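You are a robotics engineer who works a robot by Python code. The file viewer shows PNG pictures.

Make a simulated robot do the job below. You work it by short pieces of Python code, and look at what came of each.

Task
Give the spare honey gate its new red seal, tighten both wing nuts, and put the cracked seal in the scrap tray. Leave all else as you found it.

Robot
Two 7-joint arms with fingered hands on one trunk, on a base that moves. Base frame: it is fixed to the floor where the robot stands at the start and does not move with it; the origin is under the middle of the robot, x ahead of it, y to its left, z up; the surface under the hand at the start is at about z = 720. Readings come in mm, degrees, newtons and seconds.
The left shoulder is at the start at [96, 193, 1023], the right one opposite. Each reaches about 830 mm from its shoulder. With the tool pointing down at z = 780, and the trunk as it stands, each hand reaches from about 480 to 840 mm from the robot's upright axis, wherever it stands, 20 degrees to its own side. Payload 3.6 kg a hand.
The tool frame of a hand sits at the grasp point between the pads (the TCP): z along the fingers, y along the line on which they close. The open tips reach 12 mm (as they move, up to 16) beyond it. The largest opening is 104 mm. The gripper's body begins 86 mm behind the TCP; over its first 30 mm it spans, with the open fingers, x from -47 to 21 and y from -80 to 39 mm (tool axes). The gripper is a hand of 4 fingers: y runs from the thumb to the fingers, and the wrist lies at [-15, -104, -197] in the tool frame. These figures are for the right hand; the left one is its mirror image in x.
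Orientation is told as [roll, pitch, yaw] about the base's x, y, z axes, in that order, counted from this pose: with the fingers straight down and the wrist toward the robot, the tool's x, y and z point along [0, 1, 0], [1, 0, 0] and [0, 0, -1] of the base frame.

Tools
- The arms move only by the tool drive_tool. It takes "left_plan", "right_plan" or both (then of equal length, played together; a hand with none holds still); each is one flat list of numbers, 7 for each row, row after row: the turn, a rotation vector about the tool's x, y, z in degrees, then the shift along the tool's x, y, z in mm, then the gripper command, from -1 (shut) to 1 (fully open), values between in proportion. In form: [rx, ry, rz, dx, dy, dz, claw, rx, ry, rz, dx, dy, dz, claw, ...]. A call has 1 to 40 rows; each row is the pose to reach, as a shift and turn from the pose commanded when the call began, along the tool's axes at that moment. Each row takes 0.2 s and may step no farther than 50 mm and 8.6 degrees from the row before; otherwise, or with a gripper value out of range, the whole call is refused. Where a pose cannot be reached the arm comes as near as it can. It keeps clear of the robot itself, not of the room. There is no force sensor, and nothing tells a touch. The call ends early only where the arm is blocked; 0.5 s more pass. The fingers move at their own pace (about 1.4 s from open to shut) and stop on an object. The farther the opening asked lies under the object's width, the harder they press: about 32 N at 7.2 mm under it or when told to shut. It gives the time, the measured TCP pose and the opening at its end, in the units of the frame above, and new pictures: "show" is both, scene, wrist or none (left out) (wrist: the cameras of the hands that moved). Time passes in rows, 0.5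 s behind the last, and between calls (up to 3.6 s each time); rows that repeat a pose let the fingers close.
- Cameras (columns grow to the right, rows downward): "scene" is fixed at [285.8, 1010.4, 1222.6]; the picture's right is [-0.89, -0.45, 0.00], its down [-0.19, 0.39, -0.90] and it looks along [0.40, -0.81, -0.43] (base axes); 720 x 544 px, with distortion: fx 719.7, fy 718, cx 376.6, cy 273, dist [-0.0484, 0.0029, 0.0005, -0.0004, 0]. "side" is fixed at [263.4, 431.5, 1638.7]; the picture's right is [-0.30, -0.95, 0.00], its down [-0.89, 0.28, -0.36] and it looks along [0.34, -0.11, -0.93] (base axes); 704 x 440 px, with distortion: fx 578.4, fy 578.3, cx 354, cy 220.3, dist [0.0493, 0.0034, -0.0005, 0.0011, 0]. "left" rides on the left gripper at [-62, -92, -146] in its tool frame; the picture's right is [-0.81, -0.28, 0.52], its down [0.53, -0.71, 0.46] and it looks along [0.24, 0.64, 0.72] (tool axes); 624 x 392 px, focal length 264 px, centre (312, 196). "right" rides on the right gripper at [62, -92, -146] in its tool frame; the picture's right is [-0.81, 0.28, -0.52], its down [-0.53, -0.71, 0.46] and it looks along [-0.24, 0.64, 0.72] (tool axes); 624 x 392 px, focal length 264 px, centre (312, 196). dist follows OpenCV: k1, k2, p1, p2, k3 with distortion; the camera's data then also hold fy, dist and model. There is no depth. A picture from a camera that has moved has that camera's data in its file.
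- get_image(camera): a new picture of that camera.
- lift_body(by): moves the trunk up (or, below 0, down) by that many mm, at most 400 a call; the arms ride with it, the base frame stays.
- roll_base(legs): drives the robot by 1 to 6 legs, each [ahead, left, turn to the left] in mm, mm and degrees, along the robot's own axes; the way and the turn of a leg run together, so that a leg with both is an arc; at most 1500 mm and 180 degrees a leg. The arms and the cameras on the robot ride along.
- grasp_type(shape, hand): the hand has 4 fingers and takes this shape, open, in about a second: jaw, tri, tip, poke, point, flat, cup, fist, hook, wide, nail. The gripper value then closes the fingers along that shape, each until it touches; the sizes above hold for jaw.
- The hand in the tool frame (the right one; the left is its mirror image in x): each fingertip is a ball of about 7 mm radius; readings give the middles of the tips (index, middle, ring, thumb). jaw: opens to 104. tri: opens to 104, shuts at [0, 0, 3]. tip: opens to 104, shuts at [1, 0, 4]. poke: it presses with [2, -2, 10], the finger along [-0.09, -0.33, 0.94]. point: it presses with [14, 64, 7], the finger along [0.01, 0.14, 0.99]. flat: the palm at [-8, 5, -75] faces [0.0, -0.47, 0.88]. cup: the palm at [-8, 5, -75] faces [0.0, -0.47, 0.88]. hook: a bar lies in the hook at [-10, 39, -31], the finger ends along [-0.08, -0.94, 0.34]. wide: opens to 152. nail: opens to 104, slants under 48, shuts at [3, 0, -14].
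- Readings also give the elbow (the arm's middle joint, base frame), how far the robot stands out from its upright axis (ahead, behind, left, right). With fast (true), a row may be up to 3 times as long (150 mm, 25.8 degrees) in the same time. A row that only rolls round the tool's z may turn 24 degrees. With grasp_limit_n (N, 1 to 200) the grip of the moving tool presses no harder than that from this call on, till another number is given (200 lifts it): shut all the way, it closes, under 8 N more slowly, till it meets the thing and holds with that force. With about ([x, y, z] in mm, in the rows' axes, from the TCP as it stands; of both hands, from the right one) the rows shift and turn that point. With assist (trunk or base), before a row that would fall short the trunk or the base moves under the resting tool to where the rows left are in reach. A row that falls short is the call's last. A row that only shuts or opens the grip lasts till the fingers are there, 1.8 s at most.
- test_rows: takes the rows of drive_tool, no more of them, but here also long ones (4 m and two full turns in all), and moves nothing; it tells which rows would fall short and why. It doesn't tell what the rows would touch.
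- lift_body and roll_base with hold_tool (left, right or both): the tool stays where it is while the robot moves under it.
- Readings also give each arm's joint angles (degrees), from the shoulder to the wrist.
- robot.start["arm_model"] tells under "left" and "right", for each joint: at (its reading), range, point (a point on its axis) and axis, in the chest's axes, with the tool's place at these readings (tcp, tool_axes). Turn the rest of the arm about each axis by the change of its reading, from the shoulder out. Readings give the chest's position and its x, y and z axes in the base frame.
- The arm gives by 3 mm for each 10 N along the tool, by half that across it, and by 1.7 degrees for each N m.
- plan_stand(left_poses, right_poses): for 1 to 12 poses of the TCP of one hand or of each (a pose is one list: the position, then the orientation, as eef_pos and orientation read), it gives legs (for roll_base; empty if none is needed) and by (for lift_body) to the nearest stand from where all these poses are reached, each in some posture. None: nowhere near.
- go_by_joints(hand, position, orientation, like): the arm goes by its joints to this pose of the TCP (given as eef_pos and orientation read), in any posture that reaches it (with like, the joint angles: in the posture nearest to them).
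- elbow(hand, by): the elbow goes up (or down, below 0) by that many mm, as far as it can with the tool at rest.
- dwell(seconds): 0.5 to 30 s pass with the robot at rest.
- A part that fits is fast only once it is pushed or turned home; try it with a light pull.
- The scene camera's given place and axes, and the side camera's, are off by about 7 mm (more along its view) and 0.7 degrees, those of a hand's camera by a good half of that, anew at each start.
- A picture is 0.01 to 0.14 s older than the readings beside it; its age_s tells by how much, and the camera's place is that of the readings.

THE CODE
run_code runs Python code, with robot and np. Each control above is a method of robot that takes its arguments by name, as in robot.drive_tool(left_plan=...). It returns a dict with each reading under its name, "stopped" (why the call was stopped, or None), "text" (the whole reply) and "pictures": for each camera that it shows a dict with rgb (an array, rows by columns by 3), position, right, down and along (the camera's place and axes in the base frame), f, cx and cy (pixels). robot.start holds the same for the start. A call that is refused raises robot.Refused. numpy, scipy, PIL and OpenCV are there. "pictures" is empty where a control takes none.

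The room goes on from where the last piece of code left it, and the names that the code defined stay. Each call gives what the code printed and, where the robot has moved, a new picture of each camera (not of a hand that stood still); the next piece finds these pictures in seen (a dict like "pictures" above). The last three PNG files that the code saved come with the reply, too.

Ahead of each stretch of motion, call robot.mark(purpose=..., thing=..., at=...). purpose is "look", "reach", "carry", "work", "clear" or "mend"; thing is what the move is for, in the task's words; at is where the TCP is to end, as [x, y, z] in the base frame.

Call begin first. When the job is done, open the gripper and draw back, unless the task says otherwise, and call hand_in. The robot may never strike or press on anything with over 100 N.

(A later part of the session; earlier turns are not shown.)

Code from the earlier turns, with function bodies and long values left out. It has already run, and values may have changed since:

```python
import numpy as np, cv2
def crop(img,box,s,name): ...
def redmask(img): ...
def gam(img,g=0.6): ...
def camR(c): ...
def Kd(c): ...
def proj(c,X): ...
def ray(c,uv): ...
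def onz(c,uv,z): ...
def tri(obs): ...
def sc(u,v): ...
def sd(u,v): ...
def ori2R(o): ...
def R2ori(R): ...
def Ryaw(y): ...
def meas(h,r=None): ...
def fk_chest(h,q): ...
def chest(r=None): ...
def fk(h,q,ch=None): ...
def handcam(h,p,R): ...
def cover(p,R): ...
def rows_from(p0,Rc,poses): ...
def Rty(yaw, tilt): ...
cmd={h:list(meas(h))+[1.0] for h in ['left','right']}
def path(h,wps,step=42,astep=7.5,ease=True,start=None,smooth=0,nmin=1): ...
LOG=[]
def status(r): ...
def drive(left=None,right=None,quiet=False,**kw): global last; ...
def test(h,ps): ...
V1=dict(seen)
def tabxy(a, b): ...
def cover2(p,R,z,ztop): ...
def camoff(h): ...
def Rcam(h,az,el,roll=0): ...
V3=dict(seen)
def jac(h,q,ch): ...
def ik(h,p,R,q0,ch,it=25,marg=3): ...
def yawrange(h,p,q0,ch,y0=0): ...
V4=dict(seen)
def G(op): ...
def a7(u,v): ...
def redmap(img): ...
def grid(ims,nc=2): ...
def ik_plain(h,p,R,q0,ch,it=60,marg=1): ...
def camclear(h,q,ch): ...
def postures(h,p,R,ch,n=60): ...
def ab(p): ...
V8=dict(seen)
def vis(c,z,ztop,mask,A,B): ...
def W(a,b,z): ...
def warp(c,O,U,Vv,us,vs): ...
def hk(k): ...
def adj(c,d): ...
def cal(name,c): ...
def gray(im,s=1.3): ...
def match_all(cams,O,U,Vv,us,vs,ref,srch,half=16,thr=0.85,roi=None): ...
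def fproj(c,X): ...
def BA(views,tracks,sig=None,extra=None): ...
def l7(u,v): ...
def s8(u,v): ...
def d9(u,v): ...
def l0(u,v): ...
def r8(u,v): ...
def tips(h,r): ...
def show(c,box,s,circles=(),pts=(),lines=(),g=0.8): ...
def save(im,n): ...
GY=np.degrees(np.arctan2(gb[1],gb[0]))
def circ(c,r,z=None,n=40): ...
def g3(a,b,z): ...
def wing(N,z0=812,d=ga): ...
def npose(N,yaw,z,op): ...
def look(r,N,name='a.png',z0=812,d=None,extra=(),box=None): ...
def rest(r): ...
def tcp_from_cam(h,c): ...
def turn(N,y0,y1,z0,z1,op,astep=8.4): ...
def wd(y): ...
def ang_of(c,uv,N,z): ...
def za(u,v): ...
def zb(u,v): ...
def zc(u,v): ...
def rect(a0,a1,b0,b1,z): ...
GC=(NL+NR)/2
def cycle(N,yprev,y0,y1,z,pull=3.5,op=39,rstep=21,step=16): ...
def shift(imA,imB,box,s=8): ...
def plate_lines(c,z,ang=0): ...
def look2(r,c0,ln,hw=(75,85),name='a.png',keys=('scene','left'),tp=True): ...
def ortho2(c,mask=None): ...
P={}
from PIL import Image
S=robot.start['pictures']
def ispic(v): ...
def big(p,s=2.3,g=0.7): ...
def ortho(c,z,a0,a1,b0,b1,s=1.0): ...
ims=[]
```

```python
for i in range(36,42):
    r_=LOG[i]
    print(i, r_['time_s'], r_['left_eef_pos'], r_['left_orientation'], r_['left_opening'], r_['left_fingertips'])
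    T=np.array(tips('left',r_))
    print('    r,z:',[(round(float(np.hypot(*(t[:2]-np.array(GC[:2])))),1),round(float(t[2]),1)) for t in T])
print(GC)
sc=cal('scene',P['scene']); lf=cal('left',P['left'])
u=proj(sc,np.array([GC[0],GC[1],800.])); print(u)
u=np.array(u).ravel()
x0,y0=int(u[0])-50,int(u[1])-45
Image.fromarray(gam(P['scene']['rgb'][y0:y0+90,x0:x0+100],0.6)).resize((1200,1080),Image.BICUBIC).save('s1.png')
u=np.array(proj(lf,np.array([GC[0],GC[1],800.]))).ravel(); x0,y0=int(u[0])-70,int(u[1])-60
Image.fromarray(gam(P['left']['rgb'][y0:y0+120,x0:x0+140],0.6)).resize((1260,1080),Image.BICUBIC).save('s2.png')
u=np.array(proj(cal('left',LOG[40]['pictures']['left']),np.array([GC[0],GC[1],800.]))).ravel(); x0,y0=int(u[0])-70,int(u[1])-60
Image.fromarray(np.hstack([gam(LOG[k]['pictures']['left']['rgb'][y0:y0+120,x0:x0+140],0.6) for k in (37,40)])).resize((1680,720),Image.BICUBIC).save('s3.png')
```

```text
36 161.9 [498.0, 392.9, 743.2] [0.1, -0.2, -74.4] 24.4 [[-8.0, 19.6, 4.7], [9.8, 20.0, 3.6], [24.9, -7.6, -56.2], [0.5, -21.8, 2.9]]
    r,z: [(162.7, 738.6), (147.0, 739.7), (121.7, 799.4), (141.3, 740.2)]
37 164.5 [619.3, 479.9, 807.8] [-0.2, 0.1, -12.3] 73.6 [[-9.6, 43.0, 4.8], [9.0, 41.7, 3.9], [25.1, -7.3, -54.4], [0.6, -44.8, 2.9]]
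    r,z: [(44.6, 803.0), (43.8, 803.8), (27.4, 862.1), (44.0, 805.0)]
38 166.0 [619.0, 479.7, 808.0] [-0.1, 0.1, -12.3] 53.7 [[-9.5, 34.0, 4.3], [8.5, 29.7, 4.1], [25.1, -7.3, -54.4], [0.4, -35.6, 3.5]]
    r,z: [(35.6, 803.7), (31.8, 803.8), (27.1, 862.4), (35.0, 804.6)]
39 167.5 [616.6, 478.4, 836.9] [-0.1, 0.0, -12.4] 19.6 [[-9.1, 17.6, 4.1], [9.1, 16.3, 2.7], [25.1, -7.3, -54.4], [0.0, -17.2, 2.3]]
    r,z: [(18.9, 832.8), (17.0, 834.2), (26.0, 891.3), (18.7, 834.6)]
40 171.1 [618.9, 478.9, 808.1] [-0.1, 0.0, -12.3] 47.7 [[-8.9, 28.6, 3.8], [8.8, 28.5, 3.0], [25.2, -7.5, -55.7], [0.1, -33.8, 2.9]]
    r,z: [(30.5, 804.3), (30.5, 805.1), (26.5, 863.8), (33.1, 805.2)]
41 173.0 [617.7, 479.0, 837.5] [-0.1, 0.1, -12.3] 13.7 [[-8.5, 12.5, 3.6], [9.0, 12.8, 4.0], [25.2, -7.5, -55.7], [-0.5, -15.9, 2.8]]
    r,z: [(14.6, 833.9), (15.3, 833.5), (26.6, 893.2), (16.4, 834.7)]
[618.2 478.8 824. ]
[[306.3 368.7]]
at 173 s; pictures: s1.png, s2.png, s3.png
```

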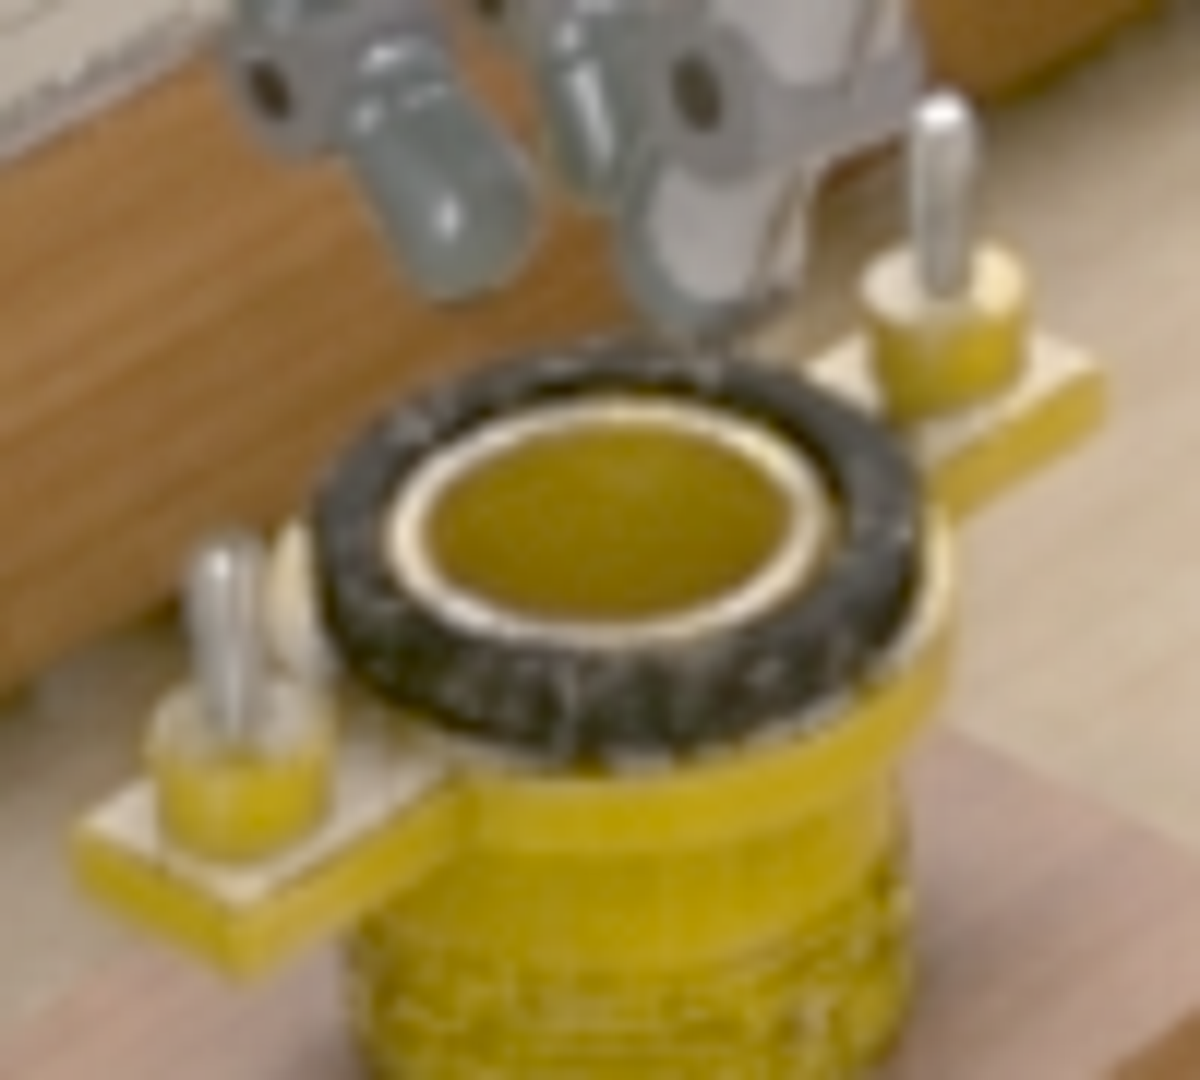

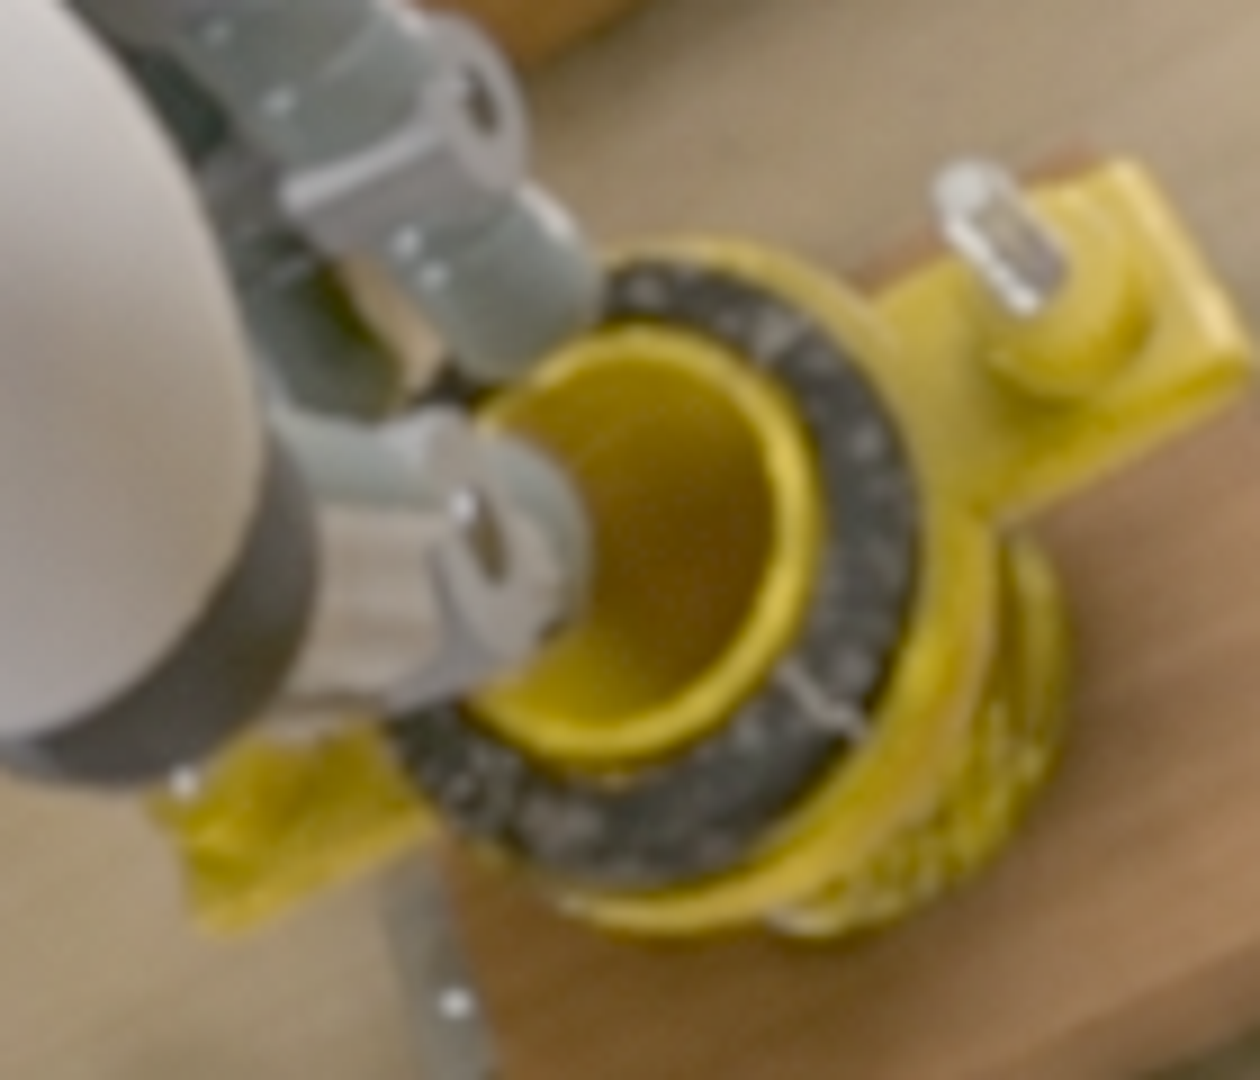

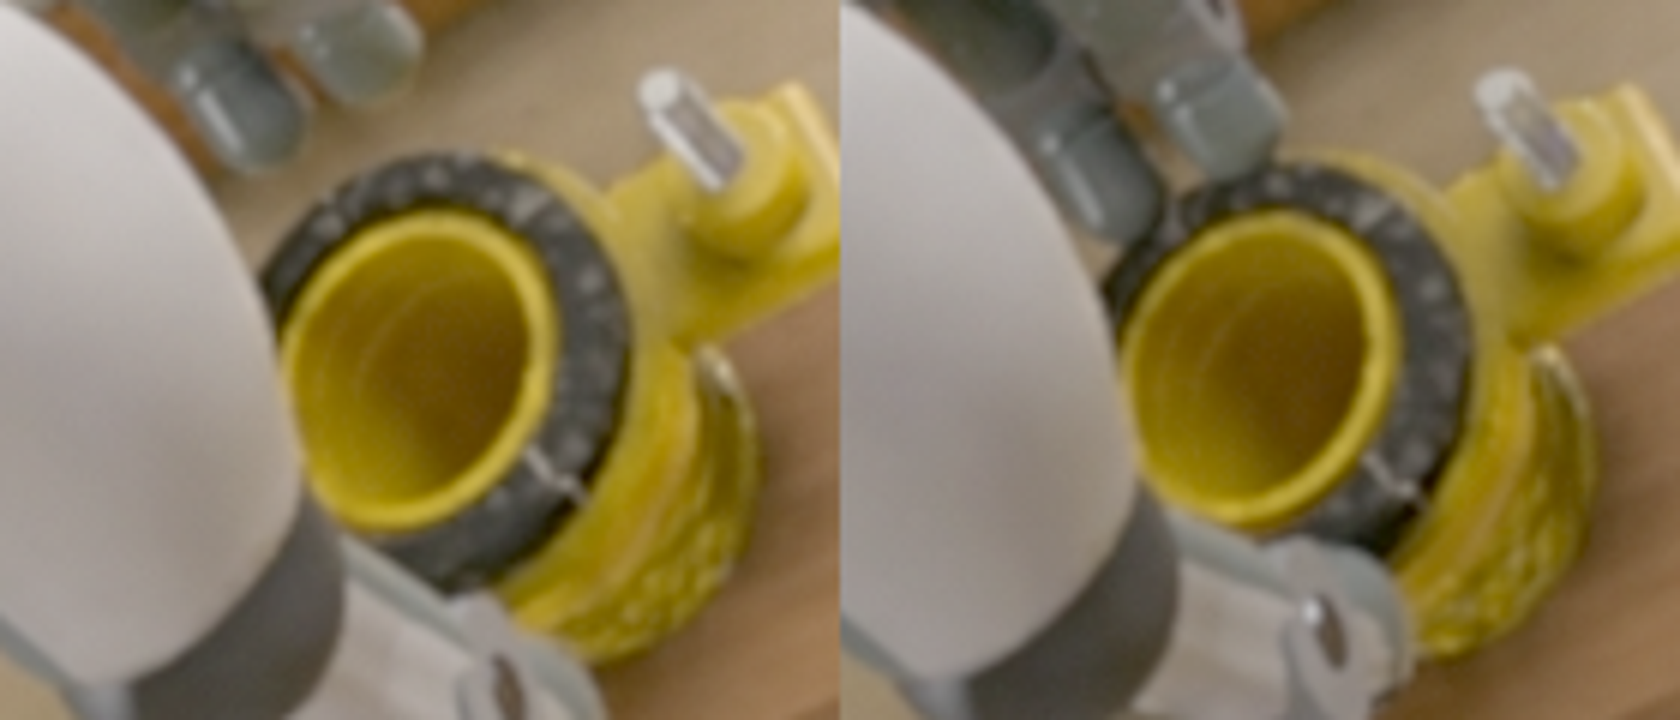

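```python
u=np.array(proj(lf,np.array([GC[0],GC[1],800.]))).ravel(); x0,y0=int(u[0])-50,int(u[1])-45
ims=[gam(p['rgb'][y0:y0+95,x0:x0+100],0.6) for p in (LOG[39]['pictures']['left'],LOG[41]['pictures']['left'],P['left'])]
Image.fromarray(np.hstack(ims)).resize((1800,570),Image.BICUBIC).save('s1.png')
print([list(LOG[i]['pictures'].keys()) for i in range(33,42)])
print(LOG[41]['text']); print(r_['text'])
r0=robot.get_image(camera='left'); print(r0.keys())
```

```text
[['scene', 'left'], ['scene', 'left'], ['scene', 'left'], [], ['scene', 'left'], [], ['scene', 'left'], ['scene', 'left'], ['scene', 'left']]
time_s: 173.0
left_eef_pos: [617.7, 479.0, 837.5]
left_orientation: [-0.1, 0.1, -12.3]
left_opening: 13.7
left_shape: tri
left_fingertips: [[-8.5, 12.5, 3.6], [9.0, 12.8, 4.0], [25.2, -7.5, -55.7], [-0.5, -15.9, 2.8]]
left_joint angles: [106.6, 76.1, -93.2, 114.2, 50.2, -49.9, 53.4]
left_elbow: [323.9, 716.3, 1106.8]
right_eef_pos: [66.6, -183.7, 536.6]
right_orientation: [36.5, -13.4, -51.7]
right_opening: 103.8
right_shape: jaw
right_fingertips: [[6.0, 58.0, 3.3], [-10.7, 59.3, 4.2], [-28.7, 58.7, 0.0], [0.4, -58.4, 2.2]]
right_joint angles: [21.7, 52.0, -108.3, 51.9, -73.2, -83.9, -134.4]
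right_elbow: [-5.5, -143.2, 926.9]
left joints allow a turn about the tool's z of: [190.0, -140.0]
trunk travel left (down, up): [-369.0, 167.0]
robot x, y, heading: [51.8, 275.3, -12.2]
stands out: [567.0, 268.0, 555.0, 527.0]
chest position: [107.7, 263.8, 1144.8]
chest axes: [[0.8418, -0.181, -0.5085], [0.2102, 0.9777, 0.0], [0.4971, -0.1069, 0.8611]]
time_s: 173.0
left_eef_pos: [617.7, 479.0, 837.5]
left_orientation: [-0.1, 0.1, -12.3]
left_opening: 13.7
left_shape: tri
left_fingertips: [[-8.5, 12.5, 3.6], [9.0, 12.8, 4.0], [25.2, -7.5, -55.7], [-0.5, -15.9, 2.8]]
left_joint angles: [106.6, 76.1, -93.2, 114.2, 50.2, -49.9, 53.4]
left_elbow: [323.9, 716.3, 1106.8]
right_eef_pos: [66.6, -183.7, 536.6]
right_orientation: [36.5, -13.4, -51.7]
right_opening: 103.8
right_shape: jaw
right_fingertips: [[6.0, 58.0, 3.3], [-10.7, 59.3, 4.2], [-28.7, 58.7, 0.0], [0.4, -58.4, 2.2]]
right_joint angles: [21.7, 52.0, -108.3, 51.9, -73.2, -83.9, -134.4]
right_elbow: [-5.5, -143.2, 926.9]
left joints allow a turn about the tool's z of: [190.0, -140.0]
trunk travel left (down, up): [-369.0, 167.0]
robot x, y, heading: [51.8, 275.3, -12.2]
stands out: [567.0, 268.0, 555.0, 527.0]
chest position: [107.7, 263.8, 1144.8]
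chest axes: [[0.8418, -0.181, -0.5085], [0.2102, 0.9777, 0.0], [0.4971, -0.1069, 0.8611]]
dict_keys(['stopped', 'text', 'taken', 'pictures'])
at 173 s; pictures: s1.png
```

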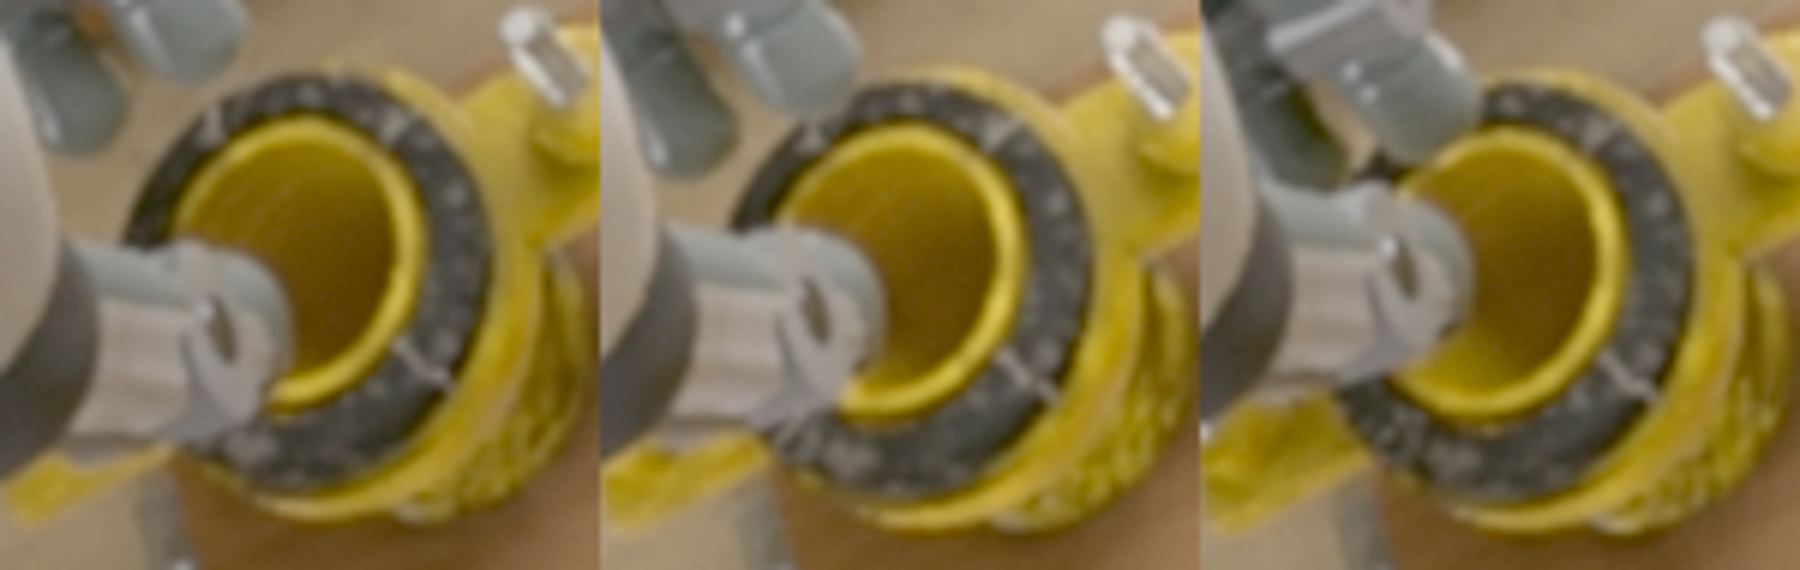

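```python
u=np.array(proj(sc,np.array([GC[0],GC[1],802.]))).ravel(); x0,y0=int(u[0])-55,int(u[1])-45
ims=[gam(LOG[k]['pictures']['scene']['rgb'][y0:y0+75,x0:x0+110],0.55) for k in (35,37,40,41)]
Image.fromarray(np.vstack([np.hstack(ims[:2]),np.hstack(ims[2:])])).resize((1760,1200),Image.BICUBIC).save('s1.png')
```

```text
at 173 s; pictures: s1.png
```

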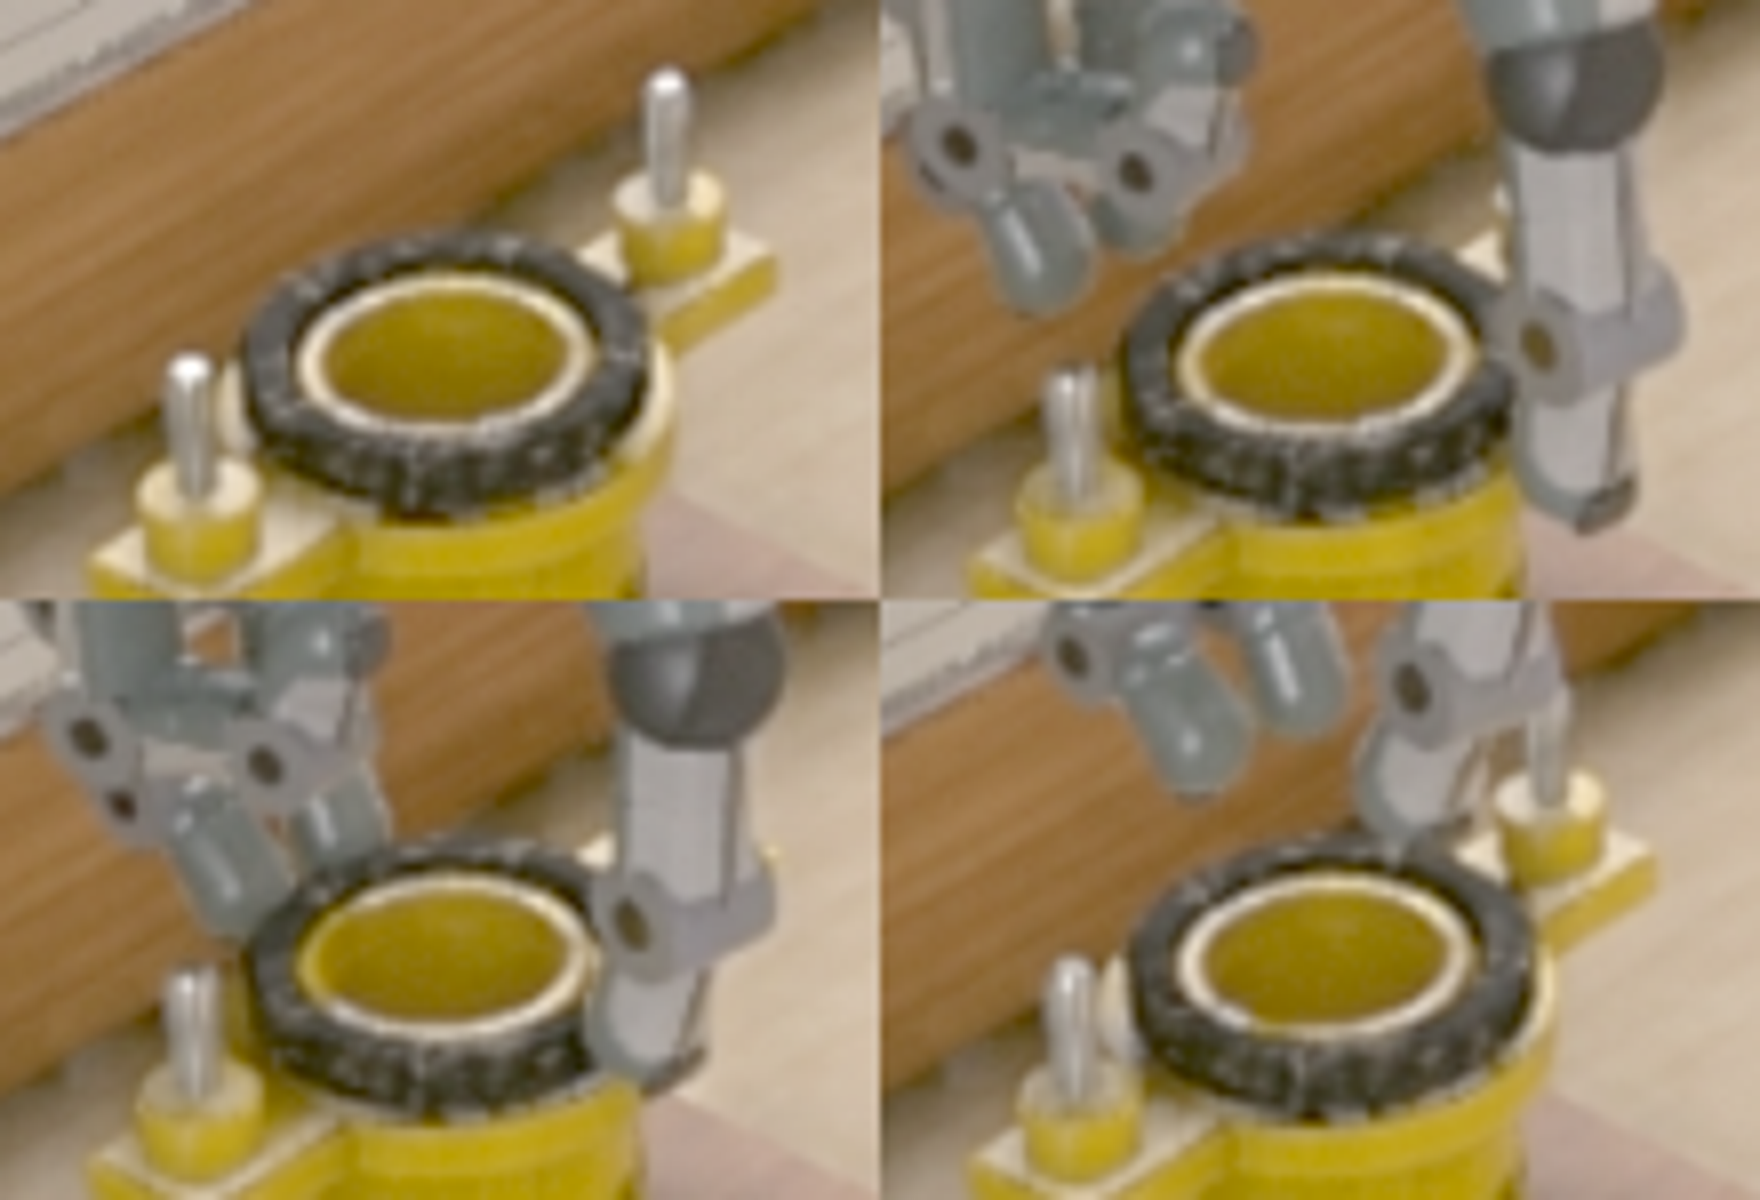

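```python
Rg=Ryaw(GY)
yv=Rg[:,1]; print(yv, cmd['left'][0])
Cg=np.array([GC[0],GC[1],0.])+1.0*yv
def cz(z): return np.array([Cg[0],Cg[1],z])
robot.mark(purpose='mend',thing='cracked seal',at=cz(807.4).round(1).tolist())
g=G(53.0)
rows=[(cz(z),Rg,g) for z in (835,830,824,818,813,809.5,807.4)]
print(type(path('left',[rows[-1]])), path('left',[rows[-1]])[:1])
r=drive(left=rows,show='both')
T=np.array(tips('left',r)); print([(round(float(np.hypot(*(t[:2]-np.array(GC[:2])))),1),round(float(t[2]),1)) for t in T])
def close_up(r,name='s1.png',z=802,c=None):
    c=GC if c is None else c
    V=rest(r)
    out=[]
    for k,(hw,hh) in (('scene',(55,45)),('left',(66,54))):
        cc=cal(k,V[k]) if 'calibrated' not in V[k] else V[k]
        u=np.array(proj(cc,np.array([c[0],c[1],z]))).ravel(); x0,y0=max(0,int(u[0])-hw),max(0,int(u[1])-hh-8)
        out.append(np.array(Image.fromarray(gam(V[k]['rgb'][y0:y0+2*hh,x0:x0+2*hw],0.55)).resize((880,720),Image.BICUBIC)))
    Image.fromarray(np.hstack(out)).save(name)
    return V
V=close_up(r)
```

```text
[ 1.  -0.2  0. ] [618.2 478.8 837.4]
<class 'list'> [(array([619.2, 478.5, 807.4]), array([[ 0.2,  1. ,  0. ],
       [ 1. , -0.2,  0. ],
       [ 0. ,  0. , -1. ]]), 0.019230769230769162)]
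left [618.1 479.  807.1] [ -0.2   0.2 -12.3] open 51.0 err [-1.1  0.5 -0.3] [-0.2  0.2  0.1] q [102.8, 74.6, -94.0, 111.8, 46.0, -46.5, 55.9]
right [  66.6 -183.8  536.6] [ 36.5 -13.4 -51.7] open 103.8 err [-1.6  3.4  2.9] [ 0.1  0.1 -0.2] q [21.7, 52.0, -108.3, 51.9, -73.2, -83.9, -134.4]
t 175.2 stopped None chest [107.6, 263.7, 1144.8] base [51.8, 275.3, -12.2]
[(34.0, 803.1), (34.7, 803.0), (26.7, 862.7), (35.2, 804.5)]
Traceback (most recent call last):
  File "code97", line 21, in <module>
    V=close_up(r)
  File "code97", line 16, in close_up
    cc=cal(k,V[k]) if 'calibrated' not in V[k] else V[k]
                                          ~^^^
KeyError: 'scene'
at 175 s; pictures: scene, left, side
```

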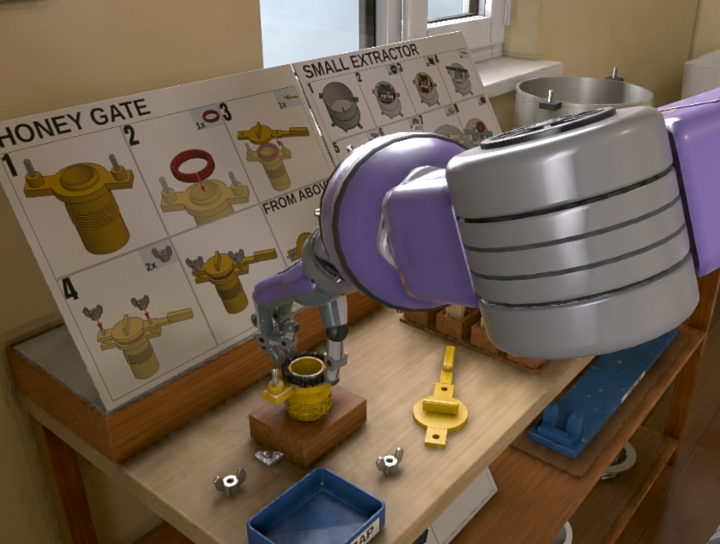

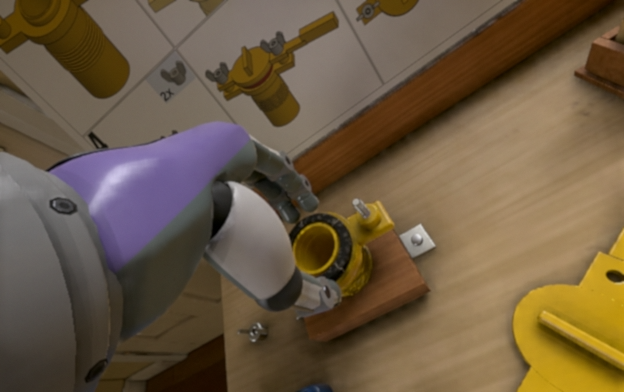

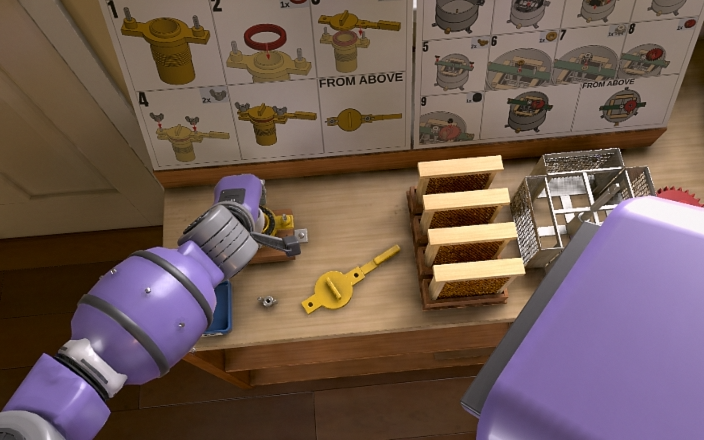

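```python
def fresh(keys=('scene','left')):
    return {k:cal(k,robot.get_image(camera=k)['pictures'][k]) for k in keys}
def close_up(name='s1.png',z=802,c=None,keys=('scene','left'),k=1.0):
    c=GC if c is None else c
    V=fresh(keys); out=[]
    for key in keys:
        hw,hh=(55,45) if key in('scene','side') else (66,54)
        hw,hh=int(hw*k),int(hh*k)
        u=np.array(proj(V[key],np.array([c[0],c[1],z]))).ravel()
        im=Image.fromarray(gam(V[key]['rgb'],0.55)).crop((int(u[0])-hw,int(u[1])-hh-6,int(u[0])+hw,int(u[1])+hh-6))
        out.append(np.array(im.resize((880,720),Image.BICUBIC)))
    Image.fromarray(np.hstack(out)).save(name)
    return V
V=close_up(); print(r['left_fingertips'])
```

```text
[[-9.3, 32.9, 3.9], [8.4, 33.8, 4.0], [25.2, -7.5, -55.7], [0.8, -35.0, 2.7]]
at 175 s; pictures: s1.png
```

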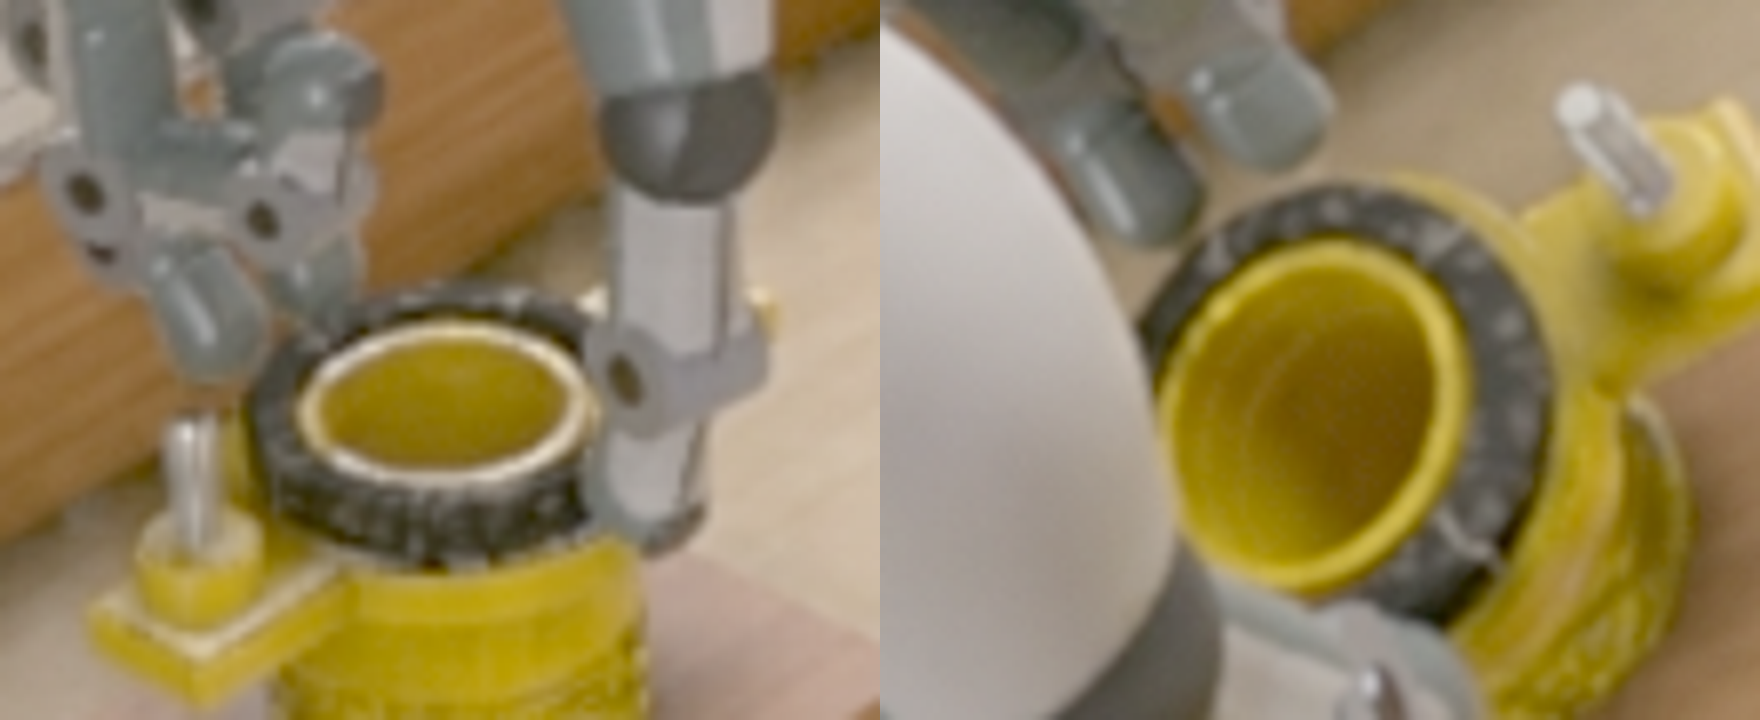

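```python
from PIL import ImageDraw
def overlay(V,curves,balls=(),name='s1.png',c=None,z=802,keys=('scene','left'),k=1.0):
    c=GC if c is None else c
    out=[]
    for key in keys:
        hw,hh=(55,45) if key in('scene','side') else (66,54)
        hw,hh=int(hw*k),int(hh*k)
        cc=V[key]
        u=np.array(proj(cc,np.array([c[0],c[1],z]))).ravel()
        x0,y0=int(u[0])-hw,int(u[1])-hh-6
        im=Image.fromarray(gam(cc['rgb'],0.55)).crop((x0,y0,x0+2*hw,y0+2*hh)).resize((880,720),Image.BICUBIC)
        s=880/(2*hw); d=ImageDraw.Draw(im)
        f=lambda X:[( (p[0]-x0+0.5)*s,(p[1]-y0+0.5)*s) for p in np.array(proj(cc,np.array(X))).reshape(-1,2)]
        for X,col in curves: d.line(f(X),fill=col,width=1)
        for X,rad,col in balls:
            v=np.array(X)-np.array(cc['position']); v/=np.linalg.norm(v)
            e1=np.cross(v,[0,0,1.]); e1/=np.linalg.norm(e1); e2=np.cross(v,e1)
            t=np.linspace(0,2*np.pi,40)
            d.line(f(np.array(X)+rad*(np.cos(t)[:,None]*e1+np.sin(t)[:,None]*e2)),fill=col,width=1)
        out.append(np.array(im))
    Image.fromarray(np.hstack(out)).save(name)
def ring(c,rad,z):
    t=np.linspace(0,2*np.pi,73); return np.stack([c[0]+rad*np.cos(t),c[1]+rad*np.sin(t),z+0*t],1)
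Tt=np.array(r['left_fingertips']); Tw=cmd['left'][0]+Tt@cmd['left'][1].T
print(Tw)
overlay(V,[(ring(GC,26.5,806),'red'),(ring(GC,30,798),'cyan'),(ring(GC,19,803.5),'blue')],[(Tw[i],7,'lime') for i in (0,1,3)])
```

```text
[[649.3 462.4 803.5]
 [654.  479.5 803.4]
 [617.3 504.8 863.1]
 [585.2 486.8 804.7]]
at 175 s; pictures: s1.png
```

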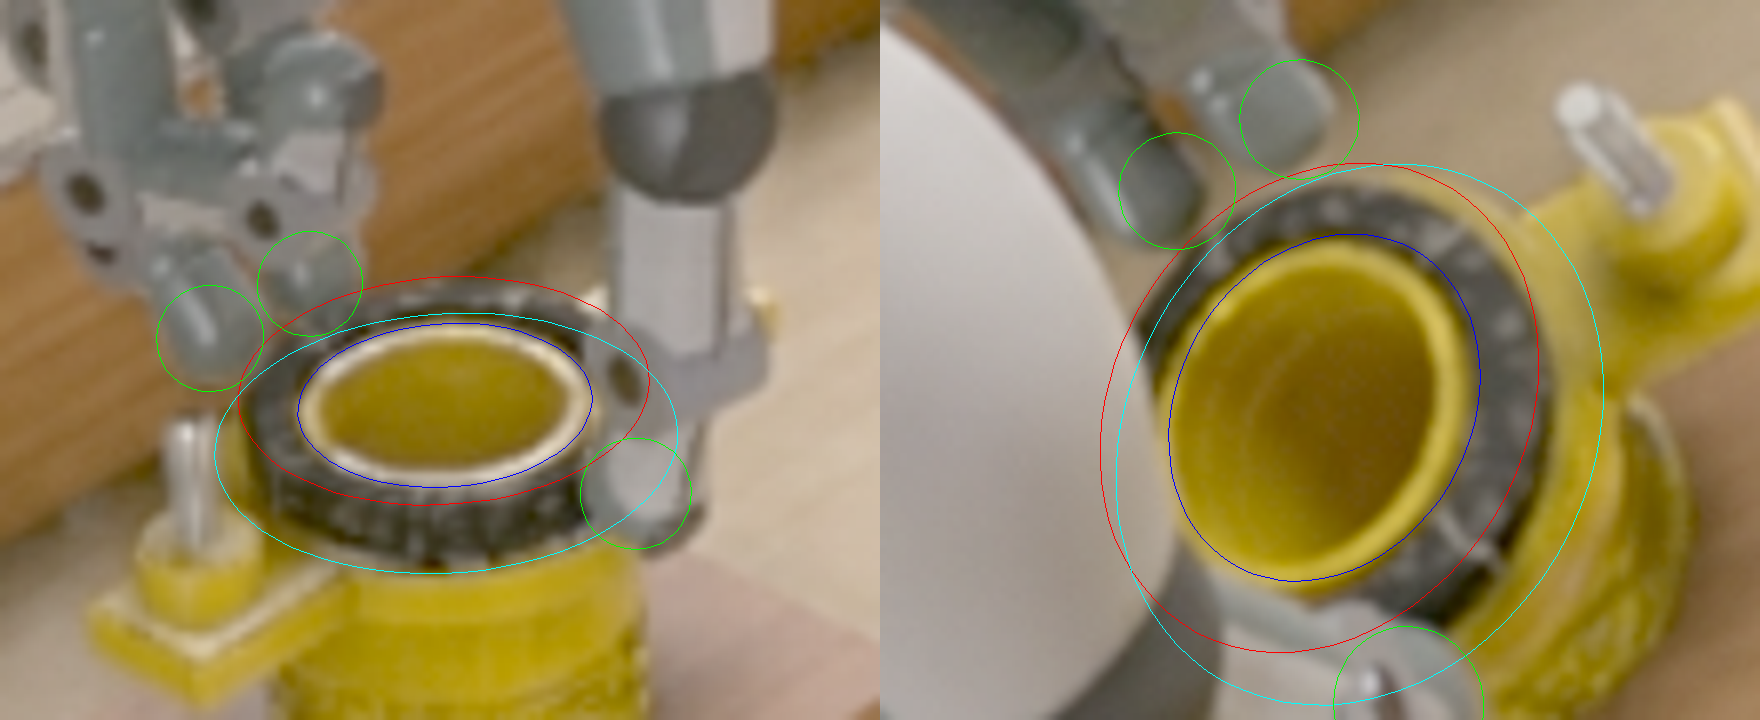

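```python
rows=[(cz(z),Rg,-1) for z in (807.4,807.4,807.6,807.9,808.1)]
r=drive(left=rows,grasp_limit_n=8)
Tt=np.array(r['left_fingertips']); Tw=cmd['left'][0]+Tt@cmd['left'][1].T
print(Tt, [(round(float(np.hypot(*(t[:2]-np.array(GC[:2])))),1),round(float(t[2]),1)) for t in Tw])
V=fresh()
overlay(V,[(ring(GC,19,803.5),'blue')],[(Tw[i],7,'lime') for i in (0,1,3)])
```

```text
left [618.8 478.1 807.3] [ -0.1   0.1 -12.3] open 46.2 err [-0.4 -0.4 -0.8] [-0.1  0.1  0.1] q [102.8, 74.6, -93.9, 112.0, 45.9, -46.7, 56.0]
right [  66.6 -183.7  536.6] [ 36.5 -13.4 -51.7] open 103.8 err [-1.6  3.5  2.9] [ 0.1  0.1 -0.2] q [21.7, 52.0, -108.3, 51.9, -73.2, -83.9, -134.4]
t 177.0 stopped None chest [107.7, 263.8, 1144.8] base [51.8, 275.3, -12.2]
[[ -9.5  29.9   4.2]
 [  9.1  30.1   4. ]
 [ 24.9  -5.7 -65.3]
 [  0.4 -32.8   2.9]] [(32.3, 803.9), (32.4, 804.1), (25.3, 873.4), (31.8, 805.2)]
at 177 s; pictures: scene, left, side, s1.png
```

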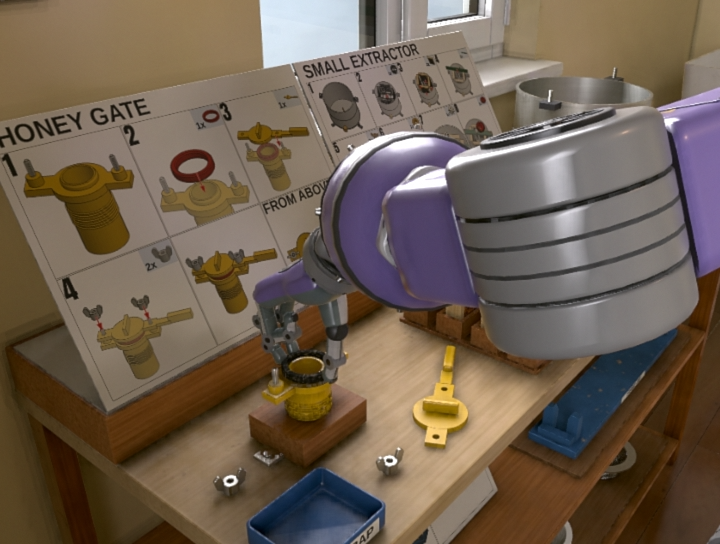

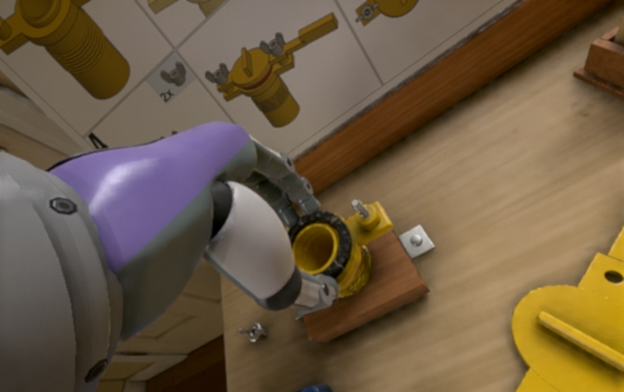

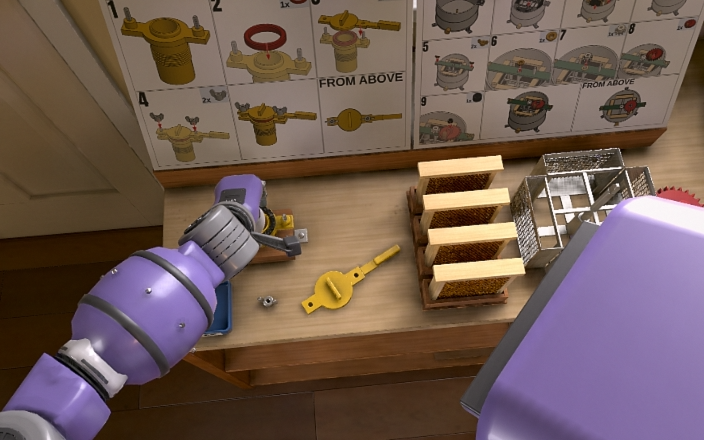

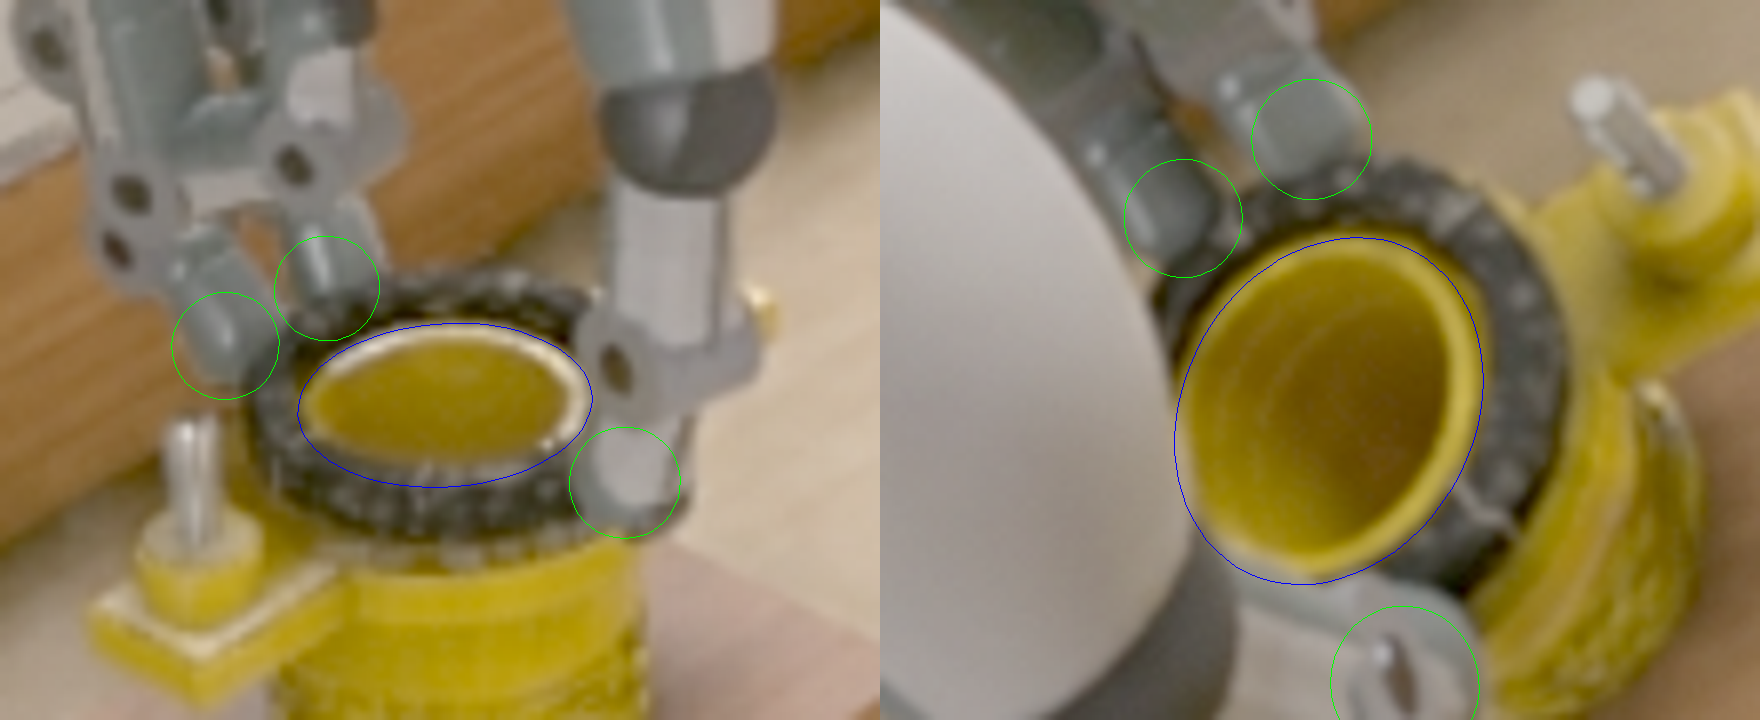

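```python
robot.mark(purpose='carry',thing='cracked seal',at=W(350,55,735).round(1).tolist())
rows=[(cz(z),Rg,-1) for z in (810,814,821,829,836,840)]
r=drive(left=rows)
print(r['left_fingertips'])
V=close_up(z=820)
sd=cal('side',robot.get_image(camera='side')['pictures']['side'])
for uv,z in (((334,290),729.5),((398,247.5),737),((310.5,304.5),729.5),((356,275),729.5)):
    print(np.round(ab(np.array(onz(sd,uv,z)).ravel()),1))
```

```text
left [618.4 478.1 839.9] [ -0.1   0.  -12.4] open 46.0 err [-0.8 -0.4 -0.1] [-0.1  0.   0. ] q [108.7, 76.1, -95.0, 114.3, 50.7, -49.9, 53.4]
right [  66.6 -183.7  536.6] [ 36.5 -13.4 -51.7] open 103.8 err [-1.6  3.5  2.9] [ 0.1  0.1 -0.2] q [21.7, 52.0, -108.3, 51.9, -73.2, -83.9, -134.4]
t 178.5 stopped None chest [107.7, 263.7, 1144.8] base [51.8, 275.3, -12.2]
[[-9.5, 29.9, 4.2], [9.1, 30.1, 4.0], [24.4, -3.9, -65.0], [0.4, -32.8, 2.9]]
[274.8  79.5 729.5]
[385. 139. 737.]
[235.6  59.4 729.5]
[312.3 101.1 729.5]
at 179 s; pictures: scene, left, side, s1.png
```

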